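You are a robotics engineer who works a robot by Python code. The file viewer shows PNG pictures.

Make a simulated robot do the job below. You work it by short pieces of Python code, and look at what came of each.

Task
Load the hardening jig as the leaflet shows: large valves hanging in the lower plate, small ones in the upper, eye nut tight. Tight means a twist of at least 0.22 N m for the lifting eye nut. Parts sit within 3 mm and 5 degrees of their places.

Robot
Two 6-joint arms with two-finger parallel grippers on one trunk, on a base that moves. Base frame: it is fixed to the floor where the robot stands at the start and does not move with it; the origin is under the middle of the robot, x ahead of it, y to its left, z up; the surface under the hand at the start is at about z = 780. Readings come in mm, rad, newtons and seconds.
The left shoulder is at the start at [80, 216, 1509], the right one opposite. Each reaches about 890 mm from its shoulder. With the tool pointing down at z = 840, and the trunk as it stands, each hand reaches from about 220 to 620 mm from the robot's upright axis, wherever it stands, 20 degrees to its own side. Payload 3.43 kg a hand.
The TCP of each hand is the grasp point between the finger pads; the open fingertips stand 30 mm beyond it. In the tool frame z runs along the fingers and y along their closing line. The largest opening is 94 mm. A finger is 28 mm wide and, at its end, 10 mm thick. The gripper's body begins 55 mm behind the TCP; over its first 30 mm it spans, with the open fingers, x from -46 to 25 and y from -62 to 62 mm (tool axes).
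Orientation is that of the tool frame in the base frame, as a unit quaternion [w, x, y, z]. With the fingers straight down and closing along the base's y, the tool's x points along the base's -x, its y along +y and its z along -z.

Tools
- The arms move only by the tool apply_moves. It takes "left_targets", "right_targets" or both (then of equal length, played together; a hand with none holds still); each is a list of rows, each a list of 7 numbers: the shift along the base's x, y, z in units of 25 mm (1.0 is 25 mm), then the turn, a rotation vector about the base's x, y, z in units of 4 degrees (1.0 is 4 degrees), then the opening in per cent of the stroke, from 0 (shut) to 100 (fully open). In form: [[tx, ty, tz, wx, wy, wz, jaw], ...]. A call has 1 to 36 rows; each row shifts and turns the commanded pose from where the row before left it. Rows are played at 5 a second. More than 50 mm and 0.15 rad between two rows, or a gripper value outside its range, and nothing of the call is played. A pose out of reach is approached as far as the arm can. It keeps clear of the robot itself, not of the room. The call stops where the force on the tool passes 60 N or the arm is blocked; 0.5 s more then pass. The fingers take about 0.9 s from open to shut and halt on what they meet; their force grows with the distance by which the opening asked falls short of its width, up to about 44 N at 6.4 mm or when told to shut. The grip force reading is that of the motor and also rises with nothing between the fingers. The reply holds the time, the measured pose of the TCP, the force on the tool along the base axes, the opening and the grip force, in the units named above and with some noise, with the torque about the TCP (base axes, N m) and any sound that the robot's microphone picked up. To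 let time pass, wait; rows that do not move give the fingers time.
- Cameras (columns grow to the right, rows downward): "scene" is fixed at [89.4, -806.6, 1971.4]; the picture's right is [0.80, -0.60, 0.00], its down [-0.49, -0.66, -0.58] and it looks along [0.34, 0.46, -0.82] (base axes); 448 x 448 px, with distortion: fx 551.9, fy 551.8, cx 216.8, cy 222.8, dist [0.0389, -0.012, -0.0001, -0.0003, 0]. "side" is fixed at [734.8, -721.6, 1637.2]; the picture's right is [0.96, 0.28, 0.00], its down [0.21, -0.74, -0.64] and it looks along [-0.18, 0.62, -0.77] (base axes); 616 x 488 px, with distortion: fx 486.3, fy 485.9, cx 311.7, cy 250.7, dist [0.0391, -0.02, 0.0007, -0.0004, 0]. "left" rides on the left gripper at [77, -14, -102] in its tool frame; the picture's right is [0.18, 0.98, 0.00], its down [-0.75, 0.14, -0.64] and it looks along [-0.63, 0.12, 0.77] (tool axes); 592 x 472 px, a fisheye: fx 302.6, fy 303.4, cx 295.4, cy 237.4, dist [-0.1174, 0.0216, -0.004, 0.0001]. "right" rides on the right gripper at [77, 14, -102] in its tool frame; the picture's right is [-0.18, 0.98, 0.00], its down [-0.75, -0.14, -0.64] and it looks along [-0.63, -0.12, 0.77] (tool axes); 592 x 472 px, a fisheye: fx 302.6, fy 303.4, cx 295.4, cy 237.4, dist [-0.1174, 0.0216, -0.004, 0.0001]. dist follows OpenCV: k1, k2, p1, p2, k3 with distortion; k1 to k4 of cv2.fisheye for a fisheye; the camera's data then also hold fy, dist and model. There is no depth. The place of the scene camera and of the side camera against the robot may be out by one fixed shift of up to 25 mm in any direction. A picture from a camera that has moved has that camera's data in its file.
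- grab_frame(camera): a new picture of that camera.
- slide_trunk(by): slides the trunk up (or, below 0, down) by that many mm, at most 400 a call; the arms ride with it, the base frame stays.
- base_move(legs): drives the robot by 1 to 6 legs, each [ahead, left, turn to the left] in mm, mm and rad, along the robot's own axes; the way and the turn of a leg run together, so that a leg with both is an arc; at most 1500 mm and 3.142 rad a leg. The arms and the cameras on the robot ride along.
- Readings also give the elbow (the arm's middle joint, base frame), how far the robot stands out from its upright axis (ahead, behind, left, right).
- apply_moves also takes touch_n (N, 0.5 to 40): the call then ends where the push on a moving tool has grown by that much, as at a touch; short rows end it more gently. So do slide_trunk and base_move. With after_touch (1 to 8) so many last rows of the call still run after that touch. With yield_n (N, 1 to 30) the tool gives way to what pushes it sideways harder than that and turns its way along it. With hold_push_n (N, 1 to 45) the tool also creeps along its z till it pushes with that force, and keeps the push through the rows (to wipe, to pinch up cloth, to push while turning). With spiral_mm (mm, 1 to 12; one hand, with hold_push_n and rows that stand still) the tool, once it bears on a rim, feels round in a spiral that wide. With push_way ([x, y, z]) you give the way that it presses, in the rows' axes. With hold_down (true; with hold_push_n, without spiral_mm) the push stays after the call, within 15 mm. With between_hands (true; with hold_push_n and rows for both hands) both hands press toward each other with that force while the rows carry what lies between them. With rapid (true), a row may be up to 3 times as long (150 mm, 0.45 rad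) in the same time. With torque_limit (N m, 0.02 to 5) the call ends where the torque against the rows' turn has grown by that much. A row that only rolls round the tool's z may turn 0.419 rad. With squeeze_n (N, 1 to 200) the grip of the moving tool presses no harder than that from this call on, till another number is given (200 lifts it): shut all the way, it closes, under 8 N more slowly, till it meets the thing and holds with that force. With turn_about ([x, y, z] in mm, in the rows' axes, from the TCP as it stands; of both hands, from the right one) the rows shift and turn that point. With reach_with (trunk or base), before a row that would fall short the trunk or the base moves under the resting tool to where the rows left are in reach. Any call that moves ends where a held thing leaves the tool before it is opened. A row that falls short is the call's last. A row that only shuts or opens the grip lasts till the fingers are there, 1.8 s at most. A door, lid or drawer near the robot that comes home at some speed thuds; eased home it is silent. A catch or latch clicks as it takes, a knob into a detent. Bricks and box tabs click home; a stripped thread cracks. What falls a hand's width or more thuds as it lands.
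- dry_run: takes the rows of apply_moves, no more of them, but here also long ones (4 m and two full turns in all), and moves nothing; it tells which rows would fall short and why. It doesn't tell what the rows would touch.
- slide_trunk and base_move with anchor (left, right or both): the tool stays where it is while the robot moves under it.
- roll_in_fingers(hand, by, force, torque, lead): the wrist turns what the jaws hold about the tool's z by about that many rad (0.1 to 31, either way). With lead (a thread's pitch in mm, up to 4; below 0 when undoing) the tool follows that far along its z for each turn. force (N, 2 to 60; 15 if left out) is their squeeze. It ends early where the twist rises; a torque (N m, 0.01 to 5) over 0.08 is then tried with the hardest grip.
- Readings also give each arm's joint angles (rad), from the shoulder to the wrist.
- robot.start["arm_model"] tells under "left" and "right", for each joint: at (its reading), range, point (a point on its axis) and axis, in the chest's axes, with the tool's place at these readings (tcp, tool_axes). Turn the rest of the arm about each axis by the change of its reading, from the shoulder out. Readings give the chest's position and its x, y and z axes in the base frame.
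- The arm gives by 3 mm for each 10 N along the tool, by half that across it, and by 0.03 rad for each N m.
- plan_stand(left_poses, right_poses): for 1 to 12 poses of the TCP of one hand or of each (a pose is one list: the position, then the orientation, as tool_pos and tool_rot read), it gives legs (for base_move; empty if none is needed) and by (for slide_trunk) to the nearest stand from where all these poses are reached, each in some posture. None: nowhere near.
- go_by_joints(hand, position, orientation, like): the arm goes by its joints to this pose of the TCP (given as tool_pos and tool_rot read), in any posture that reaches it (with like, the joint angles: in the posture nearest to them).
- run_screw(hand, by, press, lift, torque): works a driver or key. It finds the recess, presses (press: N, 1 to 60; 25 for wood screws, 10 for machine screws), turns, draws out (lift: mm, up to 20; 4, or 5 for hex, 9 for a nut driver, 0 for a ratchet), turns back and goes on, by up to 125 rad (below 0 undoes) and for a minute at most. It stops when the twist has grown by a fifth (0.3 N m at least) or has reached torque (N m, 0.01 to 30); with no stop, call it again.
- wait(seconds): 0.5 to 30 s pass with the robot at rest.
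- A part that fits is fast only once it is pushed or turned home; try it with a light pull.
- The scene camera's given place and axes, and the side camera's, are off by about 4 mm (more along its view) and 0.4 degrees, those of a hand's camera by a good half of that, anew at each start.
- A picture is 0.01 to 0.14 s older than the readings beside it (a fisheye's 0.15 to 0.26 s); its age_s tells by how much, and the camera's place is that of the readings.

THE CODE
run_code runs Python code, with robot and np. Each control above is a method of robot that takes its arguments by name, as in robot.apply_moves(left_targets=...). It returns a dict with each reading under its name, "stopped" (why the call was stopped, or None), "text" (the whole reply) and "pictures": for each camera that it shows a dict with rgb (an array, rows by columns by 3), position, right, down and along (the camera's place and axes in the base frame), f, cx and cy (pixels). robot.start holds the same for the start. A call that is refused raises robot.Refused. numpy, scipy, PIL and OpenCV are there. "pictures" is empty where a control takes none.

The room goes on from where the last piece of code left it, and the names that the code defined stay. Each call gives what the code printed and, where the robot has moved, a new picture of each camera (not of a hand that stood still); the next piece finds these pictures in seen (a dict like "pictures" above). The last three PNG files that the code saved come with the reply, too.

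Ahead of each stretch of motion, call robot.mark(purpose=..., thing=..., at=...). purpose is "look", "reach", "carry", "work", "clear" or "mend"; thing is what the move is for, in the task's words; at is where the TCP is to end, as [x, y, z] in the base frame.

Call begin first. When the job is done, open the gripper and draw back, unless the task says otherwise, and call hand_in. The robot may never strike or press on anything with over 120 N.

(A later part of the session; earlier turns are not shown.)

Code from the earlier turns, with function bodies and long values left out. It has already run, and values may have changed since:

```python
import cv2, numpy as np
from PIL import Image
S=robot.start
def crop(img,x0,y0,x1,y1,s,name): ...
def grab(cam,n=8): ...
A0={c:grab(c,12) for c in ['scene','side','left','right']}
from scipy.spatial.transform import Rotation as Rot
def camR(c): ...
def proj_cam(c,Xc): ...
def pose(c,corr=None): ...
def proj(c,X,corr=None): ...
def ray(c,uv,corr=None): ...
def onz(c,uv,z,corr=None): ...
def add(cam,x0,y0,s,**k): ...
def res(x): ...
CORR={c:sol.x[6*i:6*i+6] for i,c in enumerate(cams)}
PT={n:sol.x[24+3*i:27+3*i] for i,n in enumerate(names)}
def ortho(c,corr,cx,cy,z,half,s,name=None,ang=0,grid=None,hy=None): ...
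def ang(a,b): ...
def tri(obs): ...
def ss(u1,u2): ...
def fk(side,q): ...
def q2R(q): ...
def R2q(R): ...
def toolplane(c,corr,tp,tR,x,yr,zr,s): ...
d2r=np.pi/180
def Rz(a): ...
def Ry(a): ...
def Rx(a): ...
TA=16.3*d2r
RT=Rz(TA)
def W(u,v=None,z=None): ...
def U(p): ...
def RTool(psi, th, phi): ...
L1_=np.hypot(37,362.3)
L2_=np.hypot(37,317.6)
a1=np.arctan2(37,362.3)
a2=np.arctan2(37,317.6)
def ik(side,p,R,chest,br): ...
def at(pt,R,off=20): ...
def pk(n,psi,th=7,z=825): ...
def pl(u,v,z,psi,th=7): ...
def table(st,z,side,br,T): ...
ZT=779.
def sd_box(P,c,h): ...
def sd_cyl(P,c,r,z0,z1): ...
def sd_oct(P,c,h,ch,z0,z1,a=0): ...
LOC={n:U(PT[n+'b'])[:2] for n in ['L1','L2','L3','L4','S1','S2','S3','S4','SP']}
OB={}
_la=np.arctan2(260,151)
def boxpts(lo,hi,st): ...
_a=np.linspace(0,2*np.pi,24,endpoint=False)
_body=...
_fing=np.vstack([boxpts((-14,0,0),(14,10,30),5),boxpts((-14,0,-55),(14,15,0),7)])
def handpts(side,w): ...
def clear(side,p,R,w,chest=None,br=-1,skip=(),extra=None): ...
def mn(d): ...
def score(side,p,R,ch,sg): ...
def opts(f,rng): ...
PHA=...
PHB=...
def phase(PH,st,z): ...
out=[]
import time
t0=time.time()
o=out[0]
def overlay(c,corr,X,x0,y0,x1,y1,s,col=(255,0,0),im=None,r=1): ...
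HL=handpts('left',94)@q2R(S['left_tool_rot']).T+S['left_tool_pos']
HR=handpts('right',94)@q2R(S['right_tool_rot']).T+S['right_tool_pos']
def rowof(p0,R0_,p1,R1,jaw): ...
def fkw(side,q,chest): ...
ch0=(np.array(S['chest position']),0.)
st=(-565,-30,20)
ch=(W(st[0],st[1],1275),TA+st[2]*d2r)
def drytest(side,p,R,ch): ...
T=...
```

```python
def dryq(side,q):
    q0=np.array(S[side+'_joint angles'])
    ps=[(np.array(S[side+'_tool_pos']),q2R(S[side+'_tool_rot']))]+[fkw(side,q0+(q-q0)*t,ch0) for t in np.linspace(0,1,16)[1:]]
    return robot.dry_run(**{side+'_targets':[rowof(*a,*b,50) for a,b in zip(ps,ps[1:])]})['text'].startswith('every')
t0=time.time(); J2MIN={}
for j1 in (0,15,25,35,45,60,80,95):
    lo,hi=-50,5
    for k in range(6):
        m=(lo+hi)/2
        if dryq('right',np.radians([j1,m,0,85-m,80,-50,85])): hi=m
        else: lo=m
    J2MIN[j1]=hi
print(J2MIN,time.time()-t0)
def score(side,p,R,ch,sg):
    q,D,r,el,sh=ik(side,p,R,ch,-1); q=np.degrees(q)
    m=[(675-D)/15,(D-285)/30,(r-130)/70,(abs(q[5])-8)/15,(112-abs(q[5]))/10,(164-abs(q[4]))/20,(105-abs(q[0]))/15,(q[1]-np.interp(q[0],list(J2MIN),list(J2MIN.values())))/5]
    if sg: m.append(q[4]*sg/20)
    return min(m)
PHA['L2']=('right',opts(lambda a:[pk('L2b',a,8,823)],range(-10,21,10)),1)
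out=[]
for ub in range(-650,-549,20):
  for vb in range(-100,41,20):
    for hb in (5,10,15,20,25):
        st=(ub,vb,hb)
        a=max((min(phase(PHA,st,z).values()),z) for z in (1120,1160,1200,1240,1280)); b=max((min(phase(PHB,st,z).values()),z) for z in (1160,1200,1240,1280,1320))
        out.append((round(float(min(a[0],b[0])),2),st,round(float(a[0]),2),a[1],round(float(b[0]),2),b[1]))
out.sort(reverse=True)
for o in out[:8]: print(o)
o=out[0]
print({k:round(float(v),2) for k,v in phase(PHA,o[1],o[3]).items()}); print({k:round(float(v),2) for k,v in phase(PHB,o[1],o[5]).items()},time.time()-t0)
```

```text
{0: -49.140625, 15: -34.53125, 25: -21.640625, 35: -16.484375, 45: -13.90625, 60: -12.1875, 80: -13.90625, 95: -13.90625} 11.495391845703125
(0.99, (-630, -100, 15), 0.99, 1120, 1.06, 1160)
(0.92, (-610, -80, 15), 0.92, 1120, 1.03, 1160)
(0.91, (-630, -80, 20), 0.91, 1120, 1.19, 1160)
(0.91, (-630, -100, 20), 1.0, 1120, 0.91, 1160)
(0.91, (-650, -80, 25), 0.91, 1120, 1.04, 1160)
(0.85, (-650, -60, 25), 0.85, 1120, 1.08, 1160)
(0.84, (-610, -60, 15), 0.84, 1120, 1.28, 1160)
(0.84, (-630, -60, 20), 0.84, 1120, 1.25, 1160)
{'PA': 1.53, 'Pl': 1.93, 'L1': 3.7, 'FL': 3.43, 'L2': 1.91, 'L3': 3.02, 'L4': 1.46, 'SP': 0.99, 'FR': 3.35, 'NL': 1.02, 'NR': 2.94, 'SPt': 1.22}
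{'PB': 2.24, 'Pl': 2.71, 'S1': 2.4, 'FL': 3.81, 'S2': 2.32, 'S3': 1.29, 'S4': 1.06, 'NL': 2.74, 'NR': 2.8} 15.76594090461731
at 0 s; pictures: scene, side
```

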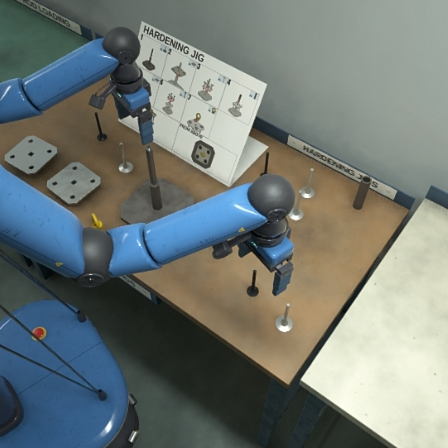

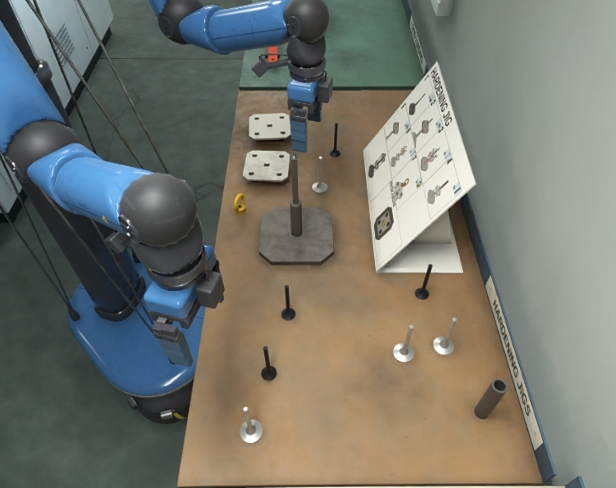

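```python
def armclear(side,p,R,ch,skip=()):
    q,D,r,el,sh=ik(side,p,R,ch,-1); wr=p-205*R[:,2]
    s=1 if side=='left' else -1; ax=Rz(ch[1]+s*q[0])@np.array([np.sin(q[1]+q[3]),0,-np.cos(q[1]+q[3])])
    t=np.linspace(0,1,12)[:,None]
    P=U(np.vstack([wr-ax*240*t,el+(wr-ax*240-el)*t,el+(sh-el)*t*.5])); rad=np.r_[41+8*t[:,0],np.full(12,55),np.full(12,70)]
    return {n:float((f(P)-rad).min()) for n,f in OB.items() if n not in skip}
order=['PA','L1','L2','L3','L4','SP','PB','S1','S2','S3','S4']
def phase(PH,st,z):
    ch=(W(st[0],st[1],z),TA+st[2]*d2r); o_={}
    for n,(s,os_,sg) in PH.items():
        sk=order[:order.index(n)+1] if n in order else (order[:1] if PH is PHA else order[:7])
        o_[n]=max(min(min(score(s,p,R,ch,sg),min(armclear(s,p,R,ch,sk).values())/22) for p,R in o) for o in os_)
    return o_
out=[]; t0=time.time()
for ub in range(-630,-569,20):
  for vb in range(-80,21,20):
    for hb in (10,15,20,25):
        st=(ub,vb,hb)
        a=max((min(phase(PHA,st,z).values()),z) for z in (1160,1190,1220)); b=max((min(phase(PHB,st,z).values()),z) for z in (1220,1250,1280))
        out.append((round(float(min(a[0],b[0])),2),st,round(float(a[0]),2),a[1],round(float(b[0]),2),b[1]))
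out.sort(reverse=True)
for o in out[:8]: print(o)
o=out[0]
print({k:round(float(v),2) for k,v in phase(PHA,o[1],o[3]).items()}); print({k:round(float(v),2) for k,v in phase(PHB,o[1],o[5]).items()},time.time()-t0)
```

```text
(0.22, (-630, -60, 20), 0.22, 1160, 0.73, 1220)
(0.21, (-570, -60, 15), 0.21, 1190, 0.31, 1250)
(0.19, (-610, -60, 15), 0.19, 1160, 0.73, 1220)
(0.17, (-590, -80, 20), 0.17, 1190, 0.23, 1220)
(0.17, (-610, -40, 15), 0.17, 1160, 0.73, 1220)
(0.17, (-630, -80, 20), 0.17, 1160, 0.73, 1220)
(0.1, (-590, -40, 15), 0.1, 1190, 0.64, 1250)
(0.08, (-630, -40, 20), 0.08, 1160, 0.73, 1220)
{'PA': 0.78, 'Pl': 1.72, 'L1': 1.96, 'FL': 1.41, 'L2': 1.93, 'L3': 0.25, 'L4': 0.22, 'SP': 0.61, 'FR': 0.93, 'NL': 0.88, 'NR': 2.03, 'SPt': 1.17}
{'PB': 1.73, 'Pl': 2.16, 'S1': 0.73, 'FL': 3.67, 'S2': 0.98, 'S3': 1.53, 'S4': 1.02, 'NL': 2.04, 'NR': 2.87} 11.96507453918457
at 0 s; pictures: none, as the robot has not moved
```

```python
PHA['L3']=('right',[[pk('L3b',a,t,823)] for a in (25,35,45,55) for t in (8,12)],1)
PHA['L4']=('right',[[pk('L4b',a,t,823)] for a in (0,10,20,30) for t in (8,12)],1)
PHA['SP']=('right',[[pk('SPb',a,t,865)] for a in (-10,0,10) for t in (15,25,35)],0)
def phase(PH,st,z,only=None):
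    ch=(W(st[0],st[1],z),TA+st[2]*d2r); o_={}
    for n,(s,os_,sg) in PH.items():
        if only and not only(n): continue
        sk=order[:order.index(n)+1] if n in order else (order[:1] if PH is PHA else order[:7])
        o_[n]=max(min(min(score(s,p,R,ch,sg),min(armclear(s,p,R,ch,sk+['RA','RB']).values())/22) for p,R in o) for o in os_)
    return o_
out=[]; t0=time.time()
for ub in range(-620,-559,15):
  for vb in range(-100,1,20):
    for hb in (10,15,20):
        st=(ub,vb,hb)
        a=max((min(phase(PHA,st,z,lambda n:n[:2]!='SP').values()),z) for z in (1220,1245,1270)); b=max((min(phase(PHB,st,z).values()),z) for z in (1220,1250,1280))
        c=max((min(phase(PHA,st,z,lambda n:n[:2]=='SP').values()),z) for z in (1160,1190,1220,1245))
        out.append((round(float(min(a[0],b[0],c[0])),2),st,round(float(a[0]),2),a[1],round(float(b[0]),2),b[1],round(float(c[0]),2),c[1]))
out.sort(reverse=True)
for o in out[:8]: print(o)
o=out[0]
print({k:round(float(v),2) for k,v in phase(PHA,o[1],o[3]).items()}); print({k:round(float(v),2) for k,v in phase(PHB,o[1],o[5]).items()},time.time()-t0)
```

```text
(0.28, (-575, -40, 15), 0.28, 1220, 0.51, 1280, 1.28, 1220)
(0.23, (-590, -20, 15), 0.23, 1220, 0.64, 1280, 0.98, 1190)
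(0.21, (-605, -40, 20), 0.21, 1220, 0.38, 1280, 1.06, 1190)
(0.2, (-575, -20, 15), 0.35, 1220, 0.2, 1280, 1.12, 1220)
(0.19, (-590, -60, 15), 0.19, 1270, 0.64, 1250, 1.12, 1190)
(0.18, (-605, -60, 20), 0.18, 1270, 0.43, 1280, 1.07, 1190)
(0.16, (-590, -40, 15), 0.16, 1220, 0.64, 1250, 0.94, 1190)
(0.16, (-605, -40, 15), 0.16, 1245, 0.93, 1220, 0.68, 1160)
{'PA': 0.53, 'Pl': 1.9, 'L1': 2.16, 'FL': 2.16, 'L2': 1.85, 'L3': 0.58, 'L4': 0.28, 'SP': 1.28, 'FR': 1.5, 'NL': 0.35, 'NR': 2.35, 'SPt': 1.45}
{'PB': 0.51, 'Pl': 2.18, 'S1': 1.56, 'FL': 3.7, 'S2': 0.58, 'S3': 1.05, 'S4': 0.69, 'NL': 1.68, 'NR': 2.35} 11.946862697601318
at 0 s; pictures: none, as the robot has not moved
```

```python
def info(side,p,R,ch,skip=(),w=40):
    q,D,r,el,sh=ik(side,p,R,ch,-1)
    return np.degrees(q[[0,1,3,4,5,6]]).round(0),round(D),mn(armclear(side,p,R,ch,skip)),mn(clear(side,p,R,w,skip=skip))
for st,z in (((-580,-50,15),1255),((-570,-70,15),1270)):
    ch=(W(st[0],st[1],z),TA+st[2]*d2r); print(st,z)
    for a in (0,5,10,20,40,50): print('L4',a,*info('right',*pk('L4b',a,12,825),ch,order[:5]+['table']))
    for a in (0,10,25,35,45,55): print('L3',a,*info('right',*pk('L3b',a,12,825),ch,order[:4]+['table']))
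    for a in (0,10,20,30,40): print('NL',a,*info('right',*pl(-36,36,920,a,6),ch,order[:4]))
    print('PA',*info('left',*PHA['PA'][1][0][0],ch,order[:1]))
    print('PB',*info('left',*PHB['PB'][1][0][1],ch,order[:7]))
    for a in (0,10,20,30): print('S2',a,*info('right',*pk('S2b',a,8,823),ch,order[:9]+['table']))
    for a in (0,20,40): print('S3',a,*info('right',*pk('S3b',a,8,823),ch,order[:10]+['table']))
```

```text
(-580, -50, 15) 1255
L4 0 [ 21.  30.  50.  66.  -6. 113.] 647 ('S2', 19) ('S2', 69)
L4 5 [ 23.  31.  49.  80. -13.  97.] 650 ('S3', 6) ('S3', 80)
L4 10 [ 25.  32.  46.  85. -19.  91.] 654 ('S3', -6) ('S3', 79)
L4 20 [ 28.  38.  37.  91. -33.  80.] 668 ('S3', -16) ('S4', 83)
L4 40 [ 34.  52.  12.  92. -57.  67.] 714 ('S3', 32) ('SP', 62)
L4 50 [ 35.  53.  12.  87. -67.  68.] 743 ('S3', 43) ('SP', 49)
L3 0 [ 24.  14.  75.  37. -14. 142.] 586 ('S3', 1) ('S3', 10)
L3 10 [ 28.  16.  72.  65. -25. 112.] 594 ('S3', -34) ('S3', -3)
L3 25 [ 34.  22.  63.  78. -44.  96.] 619 ('S3', -16) ('S3', 34)
L3 35 [ 37.  29.  53.  81. -56.  88.] 643 ('S3', 2) ('L4', 53)
L3 45 [ 39.  39.  35.  84. -67.  78.] 670 ('S3', 22) ('L4', 48)
L3 55 [ 40.  51.  12.  83. -76.  65.] 701 ('S3', 53) ('L4', 44)
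NL 0 [-41.  -4. 102. -92. -55.  85.] 489 ('nut', 82) ('nut', -2)
NL 10 [-36.  -9. 106. -90. -41.  85.] 469 ('table', 94) ('post', 13)
NL 20 [-29. -12. 109. -89. -24.  86.] 456 ('table', 90) ('post', 11)
NL 30 [-22. -14. 111. -81.  -7.  81.] 450 ('table', 83) ('post', 11)
NL 40 [-13. -13. 110.  85. -12. -84.] 451 ('table', 78) ('post', 12)
PA [  3. -20.  99. 118. -24. 150.] 501 ('table', 128) ('table', -12)
PB [ 36. -14.  93.  99. -48. 166.] 521 ('table', 168) ('table', -7)
S2 0 [   9.  -22.  110.  -50.   -8. -129.] 453 ('S3', 184) ('S3', 75)
S2 10 [ 19. -22. 109.  68. -15. 111.] 454 ('S3', 162) ('S3', 60)
S2 20 [ 28. -20. 108.  78. -34.  99.] 462 ('S3', 139) ('S3', 46)
S2 30 [ 35. -16. 105.  80. -50.  95.] 475 ('S3', 115) ('S3', 34)
S3 0 [ 46. -23. 110.  80. -32.  97.] 451 ('table2', 205) ('table2', 169)
S3 20 [ 59. -14. 104.  81. -64.  93.] 480 ('table2', 132) ('table2', 128)
S3 40 [ 63.  -2.  92.  82. -88.  90.] 525 ('table2', 62) ('table2', 61)
(-570, -70, 15) 1270
L4 0 [ 19.  29.  50.  76.  -4. 103.] 647 ('S3', 17) ('S2', 69)
L4 5 [ 21.  29.  49.  87. -10.  91.] 649 ('S3', 3) ('S3', 80)
L4 10 [ 23.  30.  47.  89. -17.  87.] 653 ('S3', -8) ('S3', 79)
L4 20 [ 27.  35.  39.  93. -31.  79.] 666 ('S3', -16) ('S4', 83)
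L4 40 [ 32.  50.  12.  94. -55.  65.] 709 ('S3', 38) ('SP', 62)
L4 50 [ 34.  51.  12.  88. -66.  67.] 738 ('S3', 51) ('SP', 49)
L3 0 [ 21.  13.  74.  34. -11. 145.] 587 ('S3', -1) ('S3', 10)
L3 10 [ 26.  14.  72.  67. -23. 110.] 594 ('S3', -36) ('S3', -3)
L3 25 [ 32.  20.  64.  79. -42.  94.] 616 ('S3', -14) ('S3', 34)
L3 35 [ 35.  26.  55.  82. -54.  87.] 639 ('S3', 6) ('L4', 53)
L3 45 [ 37.  35.  39.  84. -65.  78.] 665 ('S3', 25) ('L4', 48)
L3 55 [ 39.  49.  12.  85. -74.  64.] 695 ('S3', 59) ('L4', 44)
NL 0 [-44.  -2.  97. -94. -59.  88.] 507 ('nut', 82) ('nut', -2)
NL 10 [-40.  -7. 102. -94. -44.  89.] 487 ('table', 94) ('post', 13)
NL 20 [-34. -11. 105. -94. -29.  91.] 472 ('table', 90) ('post', 11)
NL 30 [-26. -13. 107. -98. -11.  97.] 464 ('table', 83) ('post', 11)
NL 40 [ -18.  -13.  107.  103.   -7. -103.] 464 ('table', 78) ('post', 12)
PA [  9. -20.  95. 116. -30. 151.] 513 ('table', 128) ('table', -12)
PB [ 40. -11.  89. 100. -52. 164.] 539 ('table', 168) ('table', -7)
S2 0 [   3.  -23.  107.  -78.  -12. -100.] 464 ('S3', 184) ('S3', 75)
S2 10 [ 14. -23. 108.  74.  -9. 105.] 463 ('S3', 162) ('S3', 60)
S2 20 [ 24. -21. 106.  83. -29.  94.] 469 ('S3', 139) ('S3', 46)
S2 30 [ 31. -18. 104.  83. -46.  92.] 480 ('S3', 115) ('S3', 34)
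S3 0 [ 43. -26. 109.  85. -28.  91.] 456 ('table2', 205) ('table2', 169)
S3 20 [ 57. -17. 103.  83. -62.  90.] 482 ('table2', 132) ('table2', 128)
S3 40 [ 62.  -6.  93.  82. -86.  88.] 523 ('table2', 62) ('table2', 61)
at 0 s; pictures: none, as the robot has not moved
```

```python
PHA['NL']=('right',opts(lambda a:[pl(-36,36,920,a,8)],(10,20,30)),0)
PHA['NR']=('right',opts(lambda a:[pl(-36,-36,920,a,8)],(45,60,70)),1)
PHA['L4']=('right',[[pk('L4b',a,12,825)] for a in (20,30,40)],1)
PHA['L3']=('right',[[pk('L3b',a,12,825)] for a in (25,35,45)],1)
PHA['L2']=('right',opts(lambda a:[pk('L2b',a,8,823)],range(-20,21,10)),1)
PHB['NL']=('right',opts(lambda a:[pl(-36,36,1090,a,8)],(0,20,40)),0)
PHB['S2']=('right',opts(lambda a:[pk('S2b',a,8,823)],(-20,-10,0,30,40)),0)
PHB['S3']=('right',opts(lambda a:[pk('S3b',a,8,823)],(10,20,30,40)),1)
out=[]; t0=time.time()
for ub in range(-620,-539,20):
  for vb in range(-220,-99,30):
    for hb in (0,5,10,15):
        st=(ub,vb,hb)
        a=max((min(list(phase(PHA,st,z,lambda n:n[:2]!='SP').values())+list(phase(PHB,st,z).values())),z) for z in (1190,1215,1240,1265))
        c=max((min(phase(PHA,st,z,lambda n:n[:2]=='SP').values()),z) for z in (1160,1190,1215,1240))
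        out.append((round(float(min(a[0],c[0])),2),st,round(float(a[0]),2),a[1],round(float(c[0]),2),c[1],round(float(min(phase(PHA,st,a[1],lambda n:n[:2]=='SP').values())),2)))
out.sort(reverse=True)
for o in out[:10]: print(o)
o=out[0]
print({k:round(float(v),2) for k,v in phase(PHA,o[1],o[3]).items()}); print({k:round(float(v),2) for k,v in phase(PHB,o[1],o[3]).items()},time.time()-t0)
```

```text
(0.07, (-600, -220, 10), 0.07, 1190, 1.7, 1160, 1.12)
(-0.1, (-560, -220, 5), -0.1, 1240, 2.26, 1160, 1.04)
(-0.1, (-580, -220, 5), -0.1, 1190, 1.74, 1160, 1.26)
(-0.14, (-580, -100, 15), -0.14, 1190, 1.7, 1215, 1.36)
(-0.21, (-620, -160, 15), -0.21, 1190, 1.31, 1160, 0.66)
(-0.22, (-580, -130, 15), -0.22, 1190, 1.86, 1215, 1.63)
(-0.25, (-540, -220, 5), -0.25, 1240, 2.52, 1215, 2.13)
(-0.32, (-600, -130, 15), -0.32, 1265, 1.38, 1160, -0.27)
(-0.33, (-600, -160, 10), -0.33, 1215, 1.32, 1160, 0.32)
(-0.37, (-560, -100, 15), -0.37, 1265, 1.84, 1240, 1.66)
{'PA': 0.69, 'Pl': 0.72, 'L1': 2.13, 'FL': 1.73, 'L2': 0.17, 'L3': 1.49, 'L4': 0.49, 'SP': 1.12, 'FR': 1.34, 'NL': 2.83, 'NR': 1.71, 'SPt': 2.78}
{'PB': 3.24, 'Pl': 1.1, 'S1': 1.56, 'FL': 3.52, 'S2': 2.2, 'S3': 1.82, 'S4': 0.07, 'NL': 3.42, 'NR': 2.57} 15.954524755477905
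at 0 s; pictures: none, as the robot has not moved
```

```python
X,e=tri([(A0['scene'],CORR['scene'],(301,381)),(A0['right'],CORR['right'],(159,124))]); print('table2 corner',U(X),e)
T2=U(X)
OB['table2']=lambda P:sd_box(P,np.array([T2[0]+300,T2[1]-500,T2[2]-20]),np.array([303,503,23]))
def okhand(side,p,R,skip,w=35,need=12): return min(clear(side,p,R,w,skip=list(skip)+['table','RA','RB']).values())>=need
TASK={}
def addpick(n,side,ths,z,skip):
    TASK[n]=(side,skip,[((a,t),[pk(n+'b',a,t,z),at(pk(n+'b',a,t,z)[0],RTool(a,t,0),25)]) for a in range(-60,71,5) for t in ths if okhand(side,*pk(n+'b',a,t,z),skip,need=15)])
addpick('L1','left',(12,),831,order[:2]); addpick('L2','right',(8,),823,order[:3]); addpick('L3','right',(10,),823,order[:4]); addpick('L4','right',(10,),823,order[:5])
addpick('SP','right',(15,25,35),865,order[:6]); addpick('S1','left',(8,),823,order[:8]); addpick('S3','right',(8,),823,order[:8]+['S3']); addpick('S2','right',(8,),823,order[:10]); addpick('S4','right',(8,),823,order)
TASK['PA']=('left',order[:1],[(0,PHA['PA'][1][0])]); TASK['Pl']=('left',order[:1],[(0,[at(W(-71,0,z),RTool(0,0,-90),0) for z in (894,940,990,1045)])])
TASK['PB']=('left',order[:7],[(0,PHB['PB'][1][0])]); TASK['Pu']=('left',order[:7],[(0,PHB['Pl'][1][0])])
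for n,s,u,v,rng in (('FL','left',36,36,(-55,-65)),('FR','right',36,-36,(55,65,75)),('NL','right',-36,36,(10,15,20,25,30,35,40)),('NR','right',-36,-36,(10,20,30,45,60,70,80))):
    TASK[n]=(s,order[:1]+['L1','L2'],[(a,[pl(u,v,z,a,8) for z in (920,965)]) for a in rng])
    TASK[n+'u']=(s,order[:8],[(a,[pl(u,v,z,a,8) for z in (1036,1081)]) for a in rng])
TASK['SPt']=('right',order[:6],[(a,[at(W(0,0,z),RTool(a,20,0)) for z in (985,1125)]) for a in (20,40,60)])
def vscore(side,p,R,CP,CH,skip):
    s=1 if side=='left' else -1; c,sn=np.cos(CH),np.sin(CH)
    sh=CP+np.c_[79.7*c-s*215.6*sn,79.7*sn+s*215.6*c,0*c]; wr=p-205*R[:,2]; w=wr-sh
    b=np.arctan2(w[:,1],w[:,0]); r=np.hypot(w[:,0],w[:,1]); D=np.linalg.norm(w,axis=1); g=np.arctan2(r,-w[:,2])
    up=g-np.arccos(np.clip((L1_**2+D*D-L2_**2)/(2*L1_*D),-1,1)); f=g+np.arccos(np.clip((L2_**2+D*D-L1_**2)/(2*L2_*D),-1,1))+a2
    ax=np.c_[np.cos(b)*np.sin(f),np.sin(b)*np.sin(f),-np.cos(f)]; dn=np.c_[-np.cos(b)*np.cos(f),-np.sin(b)*np.cos(f),-np.sin(f)]; lt=np.c_[-np.sin(b),np.cos(b),0*b]
    j6=np.degrees(np.arccos(np.clip(ax@R[:,2],-1,1))); j5=np.degrees(np.abs(np.arctan2(lt@R[:,2],dn@R[:,2])))
    j1=np.degrees(s*((b-CH+np.pi)%(2*np.pi)-np.pi)); j2=np.degrees(up-a1)
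    el=sh+L1_*np.c_[np.cos(b)*np.sin(up),np.sin(b)*np.sin(up),-np.cos(up)]
    m=np.min([(678-D)/15,(D-280)/30,(r-120)/70,(j6-6)/15,(114-j6)/10,(164-j5)/20,(105-abs(j1))/15,(j2-np.interp(j1,list(J2MIN),list(J2MIN.values())))/4],axis=0)
    ok=np.where(m>0)[0]
    if len(ok):
        for P,rad in [(wr-ax[ok]*240*t,41+8*t) for t in (.15,.3,.45,.6,.8,1)]+[(el[ok],58)]:
            P=U(P)
            for n in ('table','table2','S2','S3','L2','post','nut'):
                if n not in skip: m[ok]=np.minimum(m[ok],(OB[n](P)-rad)/20)
    return m
g=np.stack(np.meshgrid(np.arange(-640,-459,20),np.arange(-280,161,20),np.arange(-20,46,5),indexing='ij'),-1).reshape(-1,3); ZS=np.arange(1180,1461,35)
G=np.c_[np.repeat(g,len(ZS),0),np.tile(ZS,len(g))]; CP=W(G[:,[0,1,3]]); CH=TA+G[:,2]*d2r
t0=time.time(); SC={}; BEST={}
for n,(s,sk,os_) in TASK.items():
    M=np.array([np.min([vscore(s,p,R,CP,CH,sk) for p,R in o],0) for a,o in os_]); SC[n]=M.max(0).reshape(len(g),-1); BEST[n]=M.argmax(0).reshape(len(g),-1)
print(time.time()-t0)
def search(groups,k=5):
    ms=[np.min([SC[n] for n in gr],0) for gr in groups]; tot=np.min([m.max(1) for m in ms],0)
    for j,i in enumerate(np.argsort(-tot)[:k]):
        print(round(tot[i],2),g[i],[(int(ZS[m[i].argmax()]),round(float(m[i].max()),2)) for m in ms])
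        if j==0: print('   ',{n:(TASK[n][2][BEST[n][i,m[i].argmax()]][0],round(float(SC[n][i,m[i].argmax()]),1)) for gr,m in zip(groups,ms) for n in gr})
GA=['PA','Pl','L1','FL','L2','L3','L4','FR','NL','NR']; GB=['PB','Pu','S1','FLu','S2','S3','S4','FRu','NLu','NRu']
search([GA+GB+['SP','SPt']]); print()
search([['PA','Pl'],GA[2:],['SP','SPt'],GB])
```

```text
table2 corner [-187.13 -564.49  840.14] [array([ 0.1, -0.1]), array([-0. , -0.2])]
35.42607593536377
1.03 [-600 -260   20] [(1180, 1.03)]
    {'PA': (0, 3.0), 'Pl': (0, 1.0), 'L1': ((-30, 12), 2.7), 'FL': (-55, 2.0), 'L2': ((-50, 8), 2.3), 'L3': ((55, 10), 1.0), 'L4': ((40, 10), 1.5), 'FR': (55, 1.2), 'NL': (10, 3.3), 'NR': (10, 3.0), 'PB': (0, 3.3), 'Pu': (0, 2.4), 'S1': ((5, 8), 1.2), 'FLu': (-55, 3.5), 'S2': ((-5, 8), 2.7), 'S3': ((-35, 8), 2.6), 'S4': ((40, 8), 1.4), 'FRu': (65, 2.5), 'NLu': (10, 3.4), 'NRu': (10, 3.3), 'SP': ((10, 35), 2.9), 'SPt': (40, 2.7)}
1.0 [-600 -200   25] [(1180, 1.0)]
0.99 [-600 -240   15] [(1180, 0.99)]
0.99 [-600 -220   15] [(1180, 0.99)]
0.99 [-600 -240   20] [(1180, 0.99)]

1.13 [-540 -280   25] [(1180, 1.13), (1250, 1.3), (1250, 3.14), (1215, 1.31)]
    {'PA': (0, 3.1), 'Pl': (0, 1.1), 'L1': ((-20, 12), 3.0), 'FL': (-55, 1.9), 'L2': ((-50, 8), 1.3), 'L3': ((45, 10), 1.8), 'L4': ((45, 10), 2.3), 'FR': (65, 1.7), 'NL': (15, 3.3), 'NR': (10, 3.4), 'SP': ((35, 35), 3.6), 'SPt': (40, 3.1), 'PB': (0, 3.1), 'Pu': (0, 1.8), 'S1': ((10, 8), 1.3), 'FLu': (-55, 3.1), 'S2': ((-10, 8), 2.5), 'S3': ((-30, 8), 1.8), 'S4': ((60, 8), 1.9), 'FRu': (75, 2.6), 'NLu': (10, 3.7), 'NRu': (10, 3.7)}
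1.13 [-560 -280   20] [(1180, 1.13), (1250, 1.61), (1215, 2.98), (1215, 1.3)]
1.12 [-540 -180   25] [(1180, 1.12), (1215, 1.15), (1320, 2.13), (1250, 1.63)]
1.12 [-580 -280   15] [(1180, 1.13), (1215, 1.12), (1180, 2.94), (1180, 1.18)]
1.12 [-580 -280   20] [(1180, 1.12), (1215, 1.46), (1215, 2.87), (1180, 1.44)]
at 0 s; pictures: none, as the robot has not moved
```

```python
g=np.stack(np.meshgrid(np.arange(-620,-539,10),np.arange(-320,-179,20),np.arange(10,31,2.5),indexing='ij'),-1).reshape(-1,3); ZS=np.arange(1150,1231,10)
G=np.c_[np.repeat(g,len(ZS),0),np.tile(ZS,len(g))]; CP=W(G[:,[0,1,3]]); CH=TA+G[:,2]*d2r
for n,(s,sk,os_) in TASK.items():
    M=np.array([np.min([vscore(s,p,R,CP,CH,sk) for p,R in o],0) for a,o in os_]); SC[n]=M.max(0).reshape(len(g),-1); BEST[n]=M.argmax(0).reshape(len(g),-1)
search([GA+GB+['SP','SPt']],12)
# post details from the left camera
c=A0['left']
Image.fromarray(np.hstack([ortho(c,CORR['left'],509.2,-3.55,z,16,14,ang=TA,grid=2) for z in (891,1012,1024.6)])).save('a.png')
Image.fromarray(np.vstack([np.hstack([ortho(A0[cn],CORR[cn],*PT[n][:2],z,24,6,ang=TA,grid=4) for cn,n in (('left','L1b'),('right','L2b'),('left','S1b'),('right','S3b'))]) for z in (781,878.5)])).save('b.png')
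```

```text
1.1 [-610.  -240.    17.5] [(1170, 1.1)]
    {'PA': (0, 2.9), 'Pl': (0, 1.1), 'L1': ((-35, 12), 2.6), 'FL': (-55, 2.0), 'L2': ((-50, 8), 2.3), 'L3': ((55, 10), 1.1), 'L4': ((35, 10), 1.2), 'FR': (55, 1.1), 'NL': (10, 3.1), 'NR': (10, 2.8), 'PB': (0, 3.2), 'Pu': (0, 2.2), 'S1': ((0, 8), 1.6), 'FLu': (-55, 3.6), 'S2': ((-5, 8), 2.7), 'S3': ((-35, 8), 2.6), 'S4': ((40, 8), 1.3), 'FRu': (65, 2.4), 'NLu': (10, 3.3), 'NRu': (10, 3.2), 'SP': ((0, 35), 2.1), 'SPt': (40, 2.6)}
1.1 [-540.  -320.    17.5] [(1230, 1.1)]
1.09 [-620. -240.   20.] [(1170, 1.09)]
1.08 [-600. -240.   15.] [(1170, 1.08)]
1.08 [-610. -220.   20.] [(1170, 1.08)]
1.07 [-600.  -220.    12.5] [(1170, 1.07)]
1.07 [-550.  -320.    17.5] [(1220, 1.07)]
1.06 [-600.  -200.    17.5] [(1170, 1.06)]
1.05 [-540. -320.   15.] [(1220, 1.05)]
1.04 [-600. -220.   15.] [(1170, 1.04)]
1.03 [-590.  -200.    17.5] [(1180, 1.03)]
1.03 [-600.  -260.    17.5] [(1180, 1.03)]
at 0 s; pictures: a.png, b.png
```

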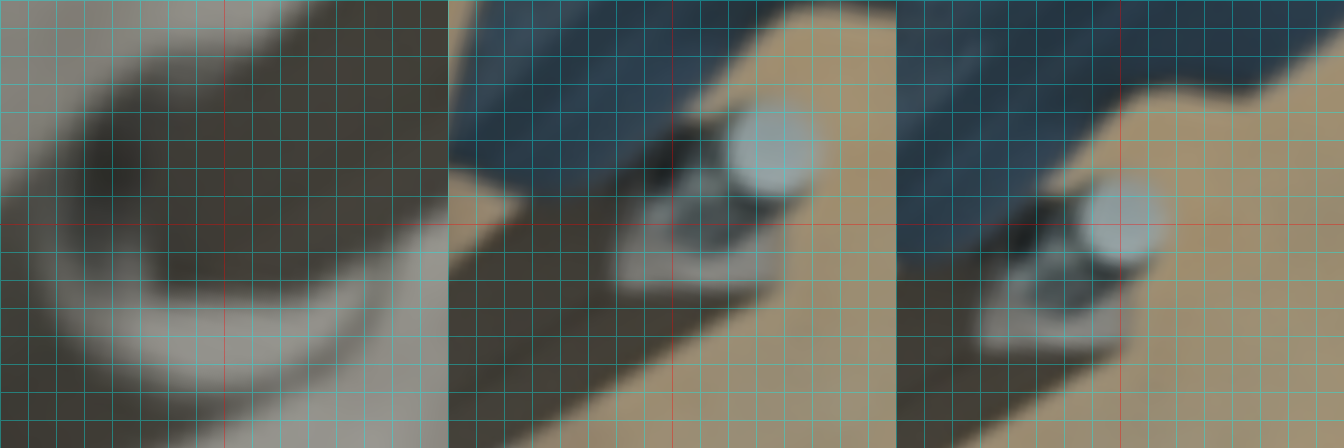

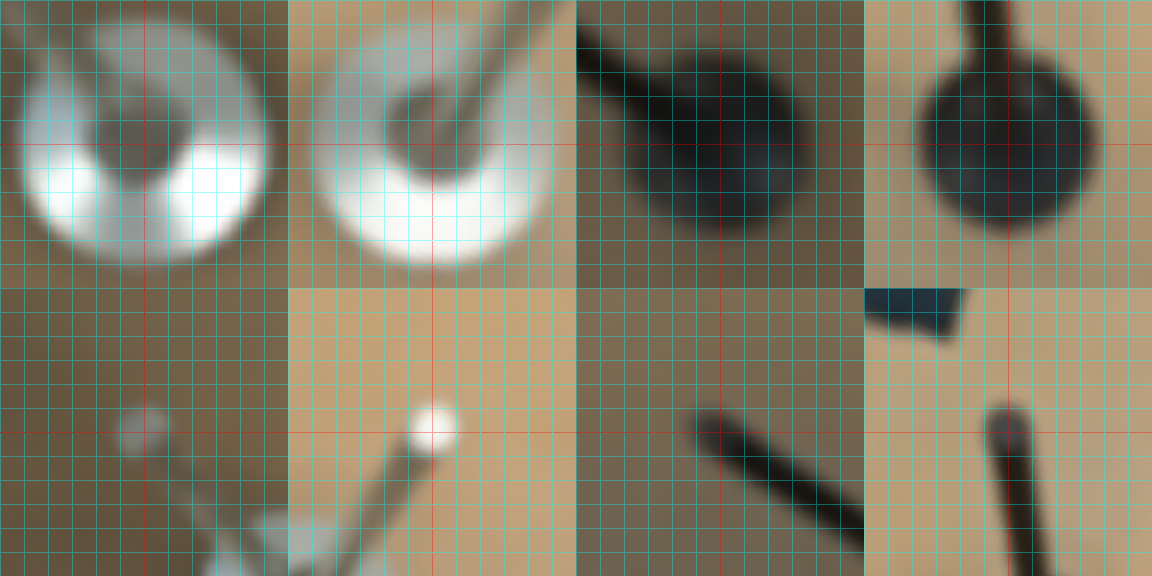

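```python
ST=(-600,-235,17.5); ZC=1178; CHT=(W(ST[0],ST[1],ZC),TA+ST[2]*d2r)
LAST=dict(S)
def chest(): a=LAST['chest axes'][0]; return np.array(LAST['chest position'],float),float(np.arctan2(a[1],a[0]))
def meas(side): return np.array(LAST[side+'_tool_pos'],float),q2R(LAST[side+'_tool_rot'])
CMD={s:(*meas(s),94.) for s in ('left','right')}
def eul(R):
    M=RT.T@R; z=M[:,2]; psi=np.degrees(np.arctan2(z[1],z[0])); th=np.degrees(-np.arcsin(np.clip(z[2],-1,1)))
    N=RTool(psi,th,0).T@R; return np.array([psi,th,np.degrees(np.arctan2(N[1,0],N[0,0]))])
def rows_of(side,ps):
    ps=[CMD[side]]+list(ps)
    return [[float(x) for x in rowof(a[0],a[1],b[0],b[1],min(100,b[2]/.94))] for a,b in zip(ps,ps[1:])]
def check(side,ps,skip=(),extra=None,ch=None,verbose=False,start=None):
    ch=ch or chest(); ps=[start or CMD[side]]+list(ps); Q=[]; hc={}; ac={}; Ds=[]
    for i,(a,b) in enumerate(zip(ps,ps[1:])):
        rv=Rot.from_matrix(b[1]@a[1].T).as_rotvec()
        for t in (.5,1):
            p=a[0]+(b[0]-a[0])*t; R=Rot.from_rotvec(rv*t).as_matrix()@a[1]
            for d,src in ((hc,clear(side,p,R,max(b[2],7),skip=skip,extra=extra)),(ac,armclear(side,p,R,ch,skip))):
                for k,v in src.items():
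                    if v<d.get(k,(1e9,))[0]: d[k]=(v,i)
        q,D,*_=ik(side,b[0],b[1],ch,-1); Q.append(np.degrees(q[[0,1,3,4,5,6]])); Ds.append(D)
        if verbose: print(i,U(b[0]).round(0),eul(b[1]).round(0),round(b[2]),Q[-1].round(0))
    Q=np.array(Q); f=lambda d:[(k,round(v[0]),v[1]) for k,v in sorted(d.items(),key=lambda x:x[1][0])[:4] if v[0]<60]
    j2m=(Q[:,1]-np.interp(Q[:,0],list(J2MIN),list(J2MIN.values()))).min()
    print(side,len(Q),'rows; min',Q.min(0).round(0),'max',Q.max(0).round(0),'step',np.abs(np.diff(Q,axis=0)).max(0).round(0) if len(Q)>1 else '','D',round(min(Ds)),round(max(Ds)),'j2m',round(j2m)); print('   hand',f(hc),'arm',f(ac))
def report(r,sides=('left','right')):
    LAST.update({k:v for k,v in r.items() if k!='pictures'})
    extra=[l for l in r['text'].split('\n') if not l.startswith(('left_','right_','clock','trunk travel','robot x','stands out','chest'))]
    print('t',r.get('clock'),'stopped',r['stopped'],extra,'chest',U(chest()[0]),round(np.degrees(chest()[1]-TA),2))
    for s in sides:
        p,R=meas(s); print(' ',s,U(p),eul(R),'err',RT.T@(p-CMD[s][0]),np.degrees(RT.T@Rot.from_matrix(R@CMD[s][1].T).as_rotvec()),'w',r[s+'_grip_width'],'gf',r[s+'_finger_force'],'F',RT.T@r[s+'_force'],'T',RT.T@r[s+'_torque'])
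def go(left=None,right=None,dry=False,**kw):
    d={s:list(v) for s,v in (('left',left),('right',right)) if v is not None}; n=max(len(v) for v in d.values())
    for s in d: d[s]+= [d[s][-1]]*(n-len(d[s]))
    a={s+'_targets':rows_of(s,v) for s,v in d.items()}
    if dry: print('dry:',robot.dry_run(**a)['text']); return
    r=robot.apply_moves(**a,**kw); LAST.update({k:v for k,v in r.items() if k!='pictures'})
    for s in d: CMD[s]=d[s][-1] if r['stopped'] is None else (*meas(s),d[s][-1][2])
    report(r,list(d)); return r
def jpath(side,q1,w1,n):
    ch=chest(); q0=ik(side,*CMD[side][:2],ch,-1)[0]; w0=CMD[side][2]
    v=np.minimum(1,np.minimum(np.arange(1,n+1),np.arange(n,0,-1))/3.); T=np.cumsum(v)/v.sum()
    return [(*fkw(side,q0+(q1-q0)*t,ch),w0+(w1-w0)*min(1,t*1.5)) for t in T]
qL=ik('left',W(-232,238,822),RTool(-2.85,0,90),CHT,-1)[0]; qR=ik('right',W(-160,-367,860),RTool(-45,8,0),CHT,-1)[0]
pL=jpath('left',qL,13,23); pR=jpath('right',qR,40,23)
check('left',pL,verbose=True); check('right',pR,verbose=True)
for s,p in (('left',pL),('right',pR)):
    r=np.array(rows_of(s,p)); print(np.linalg.norm(r[:,:3],axis=1).max()*25,np.linalg.norm(r[:,3:6],axis=1).max()*4*d2r)
go(pL,pR,dry=True)
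```

```text
0 [  27.   67. 1052.] [-100.   89.   96.] 92 [ -18.   18.   93.    1. -111.   19.]
1 [  30.   73. 1048.] [-99.  86.  96.] 88 [ -16.   17.   94.    4. -109.   19.]
2 [  35.   81. 1042.] [-97.  82.  97.] 82 [ -13.   16.   94.    8. -107.   18.]
3 [  39.   89. 1039.] [-95.  77.  98.] 77 [ -10.   15.   95.   12. -105.   18.]
4 [  42.   96. 1036.] [-93.  73.  98.] 71 [  -7.   13.   96.   16. -102.   17.]
5 [  46.  104. 1035.] [-90.  68.  99.] 65 [  -5.   12.   96.   20. -100.   17.]
6 [  50.  112. 1035.] [-88.  64.  99.] 59 [ -2.  11.  97.  25. -97.  16.]
7 [  54.  121. 1037.] [-85.  60. 100.] 54 [  1.   9.  98.  29. -95.  16.]
8 [  57.  129. 1040.] [-83.  55. 100.] 48 [  4.   8.  98.  33. -93.  15.]
9 [  61.  139. 1044.] [-80.  51. 100.] 42 [  7.   7.  99.  37. -90.  15.]
10 [  65.  149. 1049.] [-77.  46. 100.] 36 [ 10.   5. 100.  41. -88.  14.]
11 [  69.  160. 1056.] [-74.  42. 100.] 30 [ 13.   4. 101.  45. -86.  14.]
12 [  73.  172. 1063.] [-71.  37. 100.] 25 [ 16.   3. 101.  49. -83.  13.]
13 [  77.  185. 1071.] [-68.  33.  99.] 19 [ 18.   1. 102.  53. -81.  13.]
14 [  80.  200. 1080.] [-65.  28.  99.] 13 [ 21.  -0. 103.  57. -79.  12.]
15 [  83.  215. 1090.] [-61.  24.  98.] 13 [ 24.  -1. 103.  61. -76.  12.]
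16 [  85.  232. 1100.] [-57.  20.  97.] 13 [ 27.  -3. 104.  65. -74.  11.]
17 [  87.  250. 1110.] [-54.  16.  96.] 13 [ 30.  -4. 105.  69. -72.  11.]
18 [  88.  270. 1120.] [-50.  12.  95.] 13 [ 33.  -6. 105.  74. -69.  10.]
19 [  87.  290. 1131.] [-46.   8.  94.] 13 [ 36.  -7. 106.  78. -67.  10.]
20 [  85.  312. 1141.] [-41.   4.  92.] 13 [ 39.  -8. 107.  82. -65.   9.]
21 [  83.  327. 1148.] [-38.   1.  91.] 13 [ 41.  -9. 107.  84. -63.   9.]
22 [  82.  335. 1151.] [-37.  -0.  90.] 13 [ 42. -10. 107.  86. -62.   9.]
left 23 rows; min [ -18.  -10.   93.    1. -111.    9.] max [ 42.  18. 107.  86. -62.  19.] step [3. 1. 1. 4. 2. 0.] D 463 522 j2m 5
   hand [('post', 6, 0)] arm []
0 [-125. -399. 1072.] [-125.   89.   69.] 93 [  26.   21.   93.   -1. -114.  -28.]
1 [-124. -391. 1069.] [-123.   86.   68.] 90 [  24.   20.   94.   -4. -113.  -30.]
2 [-124. -378. 1064.] [-121.   83.   65.] 86 [  21.   18.   96.   -8. -113.  -34.]
3 [-125. -366. 1061.] [-119.   79.   62.] 82 [  18.   16.   97.  -12. -112.  -38.]
4 [-126. -355. 1058.] [-117.   75.   59.] 79 [  15.   14.   99.  -16. -111.  -42.]
5 [-128. -344. 1057.] [-115.   71.   55.] 75 [  12.   13.  100.  -20. -110.  -46.]
6 [-130. -334. 1057.] [-112.   67.   52.] 71 [   9.   11.  102.  -24. -110.  -50.]
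7 [-133. -324. 1059.] [-110.   64.   49.] 67 [   6.    9.  103.  -28. -109.  -54.]
8 [-137. -314. 1061.] [-108.   60.   46.] 63 [   4.    7.  105.  -32. -108.  -58.]
9 [-140. -305. 1065.] [-106.   56.   42.] 59 [   1.    5.  107.  -36. -107.  -61.]
10 [-144. -296. 1070.] [-104.   52.   39.] 55 [  -2.    4.  108.  -40. -107.  -65.]
11 [-148. -288. 1076.] [-101.   48.   35.] 52 [  -5.    2.  110.  -44. -106.  -69.]
12 [-152. -279. 1083.] [-99.  44.  32.] 48 [  -8.    0.  111.  -48. -105.  -73.]
13 [-156. -271. 1092.] [-97.  40.  28.] 44 [ -11.   -2.  113.  -52. -104.  -77.]
14 [-160. -263. 1101.] [-95.  36.  25.] 40 [ -14.   -4.  114.  -56. -104.  -81.]
15 [-165. -256. 1111.] [-92.  32.  21.] 40 [ -16.   -5.  116.  -60. -103.  -85.]
16 [-169. -248. 1122.] [-90.  28.  18.] 40 [ -19.   -7.  117.  -64. -102.  -89.]
17 [-174. -240. 1134.] [-88.  24.  14.] 40 [ -22.   -9.  119.  -68. -101.  -93.]
18 [-179. -232. 1147.] [-86.  20.  11.] 40 [ -25.  -11.  120.  -72. -101.  -97.]
19 [-184. -224. 1161.] [-83.  16.   7.] 40 [ -28.  -12.  122.  -76. -100. -100.]
20 [-189. -216. 1175.] [-81.  12.   4.] 40 [ -31.  -14.  124.  -80.  -99. -104.]
21 [-193. -211. 1185.] [-80.   9.   1.] 40 [ -33.  -15.  125.  -83.  -99. -107.]
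22 [-195. -208. 1190.] [-79.   8.   0.] 40 [ -34.  -16.  125.  -84.  -98. -108.]
right 23 rows; min [ -34.  -16.   93.  -84. -114. -108.] max [ 26.  21. 125.  -1. -98. -28.] step [3. 2. 2. 4. 1. 4.] D 381 522 j2m 33
   hand [] arm []
24.179639581150735 0.10722961631556402
17.124639879140094 0.11552273418160745
dry: every row is in reach
at 0 s; pictures: scene, side
```

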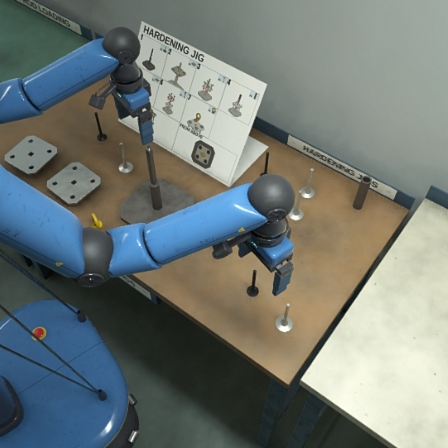

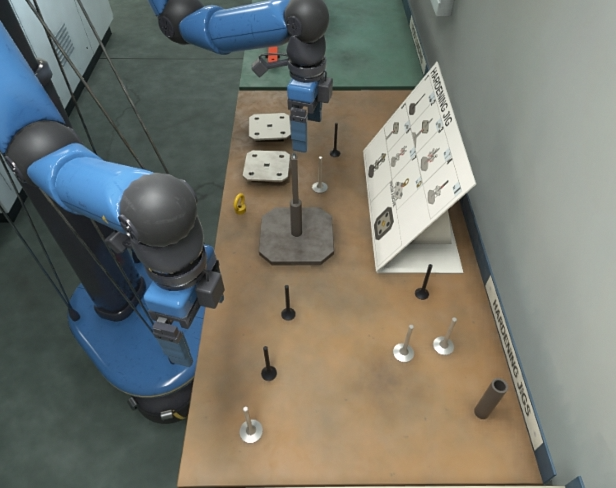

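```python
def ease(n,k=3):
    v=np.minimum(1,np.minimum(np.arange(1,n+1),np.arange(n,0,-1))/k); return np.cumsum(v)/v.sum()
def straighten(side,ps):
    p0=CMD[side][0]; return [(p0+(ps[-1][0]-p0)*t,R,w) for t,(p,R,w) in zip(ease(len(ps)),ps)]
pL=straighten('left',jpath('left',qL,13,19)); pR=straighten('right',jpath('right',qR,40,19))
check('left',pL); check('right',pR); go(pL,pR,dry=True)
def mark(purpose,thing,p): robot.mark(purpose=purpose,thing=thing,at=[float(round(x,1)) for x in p])
mark('reach','lower plate',W(-152,234,802))
r=go(pL,pR)
print(r['text'])
A1={c:grab(c,12) for c in ['scene','side','left','right']}
Image.fromarray(np.hstack([ortho(A1[c],CORR[c],0,-400,0,600,.4,grid=100) for c in ('scene','side','right')])).save('a.png')
```

```text
left 19 rows; min [ -18.  -10.   94.    2. -112.    9.] max [ 42.  18. 110.  86. -62.  19.] step [5. 2. 3. 5. 5. 1.] D 450 518 j2m 5
   hand [('post', 7, 0)] arm []
right 19 rows; min [ -34.  -16.   94.  -84. -117. -108.] max [ 26.  21. 125.  -2. -98. -28.] step [4. 3. 4. 5. 2. 6.] D 380 519 j2m 33
   hand [] arm []
dry: right hand would fall short: row 3, 4, 5 (row 3: joint 5 at its end (1 is at the shoulder); short by 15.0 mm and 0.14 rad; another posture of the arm reaches the last pose; with reach_with the robot looks for a place from which the rows are in reach)
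t 1.1 stopped None ['right hand out of reach, approached as far as the arm can: row 3 (row 3: joint 5 at its end (1 is at the shoulder); short by 14.0 mm and 0.122 rad)', "left joints allow a turn about the tool's z of: [3.316, -2.618]", "right joints allow a turn about the tool's z of: [3.491, -2.443]"] chest [-486.44  146.83 1508.5 ] -16.3
  left [  32.22   98.41 1067.  ] [-95.39  79.41  97.81] err [ -49.61 -236.4   -84.45] [ 78.65  27.52 -53.98] w 80.2 gf 0.1 F [-0.76 -0.09 -0.4 ] T [0.   0.01 0.  ]
  right [-128.89 -389.48 1081.7 ] [-120.66   84.82   68.29] err [  66.01 -181.37 -107.94] [ 62.24 -66.03 -86.2 ] w 85.1 gf 0.1 F [-0.08  0.44 -1.  ] T [0.02 0.   0.  ]
clock: 1.1
left_tool_pos: [512.3, 100.0, 1067.0]
left_tool_rot: [0.015, -0.027, 0.995, -0.091]
left_force: [-0.7, -0.3, -0.4]
left_torque: [0.0, 0.01, 0.0]
left_grip_width: 80.2
left_finger_force: 0.1
left_joint angles: [-0.183, 0.257, 0.0, 1.752, 0.187, -1.934, 0.309]
left_elbow: [204.3, 193.8, 1169.9]
right_tool_pos: [494.6, -413.5, 1081.7]
right_tool_rot: [-0.014, -0.064, 0.997, -0.043]
right_force: [-0.2, 0.4, -1.0]
right_torque: [0.02, 0.01, 0.0]
right_grip_width: 85.1
right_finger_force: 0.1
right_joint angles: [0.408, 0.339, 0.0, 1.688, -0.098, -2.011, -0.578]
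right_elbow: [224.7, -278.5, 1177.1]
right hand out of reach, approached as far as the arm can: row 3 (row 3: joint 5 at its end (1 is at the shoulder); short by 14.0 mm and 0.122 rad)
left joints allow a turn about the tool's z of: [3.316, -2.618]
right joints allow a turn about the tool's z of: [3.491, -2.443]
trunk travel left (down, up): [-840.0, 0.0]
robot x, y, heading: [0.0, 1.1, 0.005]
stands out: [556.0, 332.0, 304.0, 474.0]
chest position: [0.9, 0.9, 1508.5]
chest axes: [[1.0, 0.0, 0.0], [0.0, 1.0, -0.0004], [0.0, 0.0004, 1.0]]
at 1 s; pictures: scene, right, left, side, a.png
```

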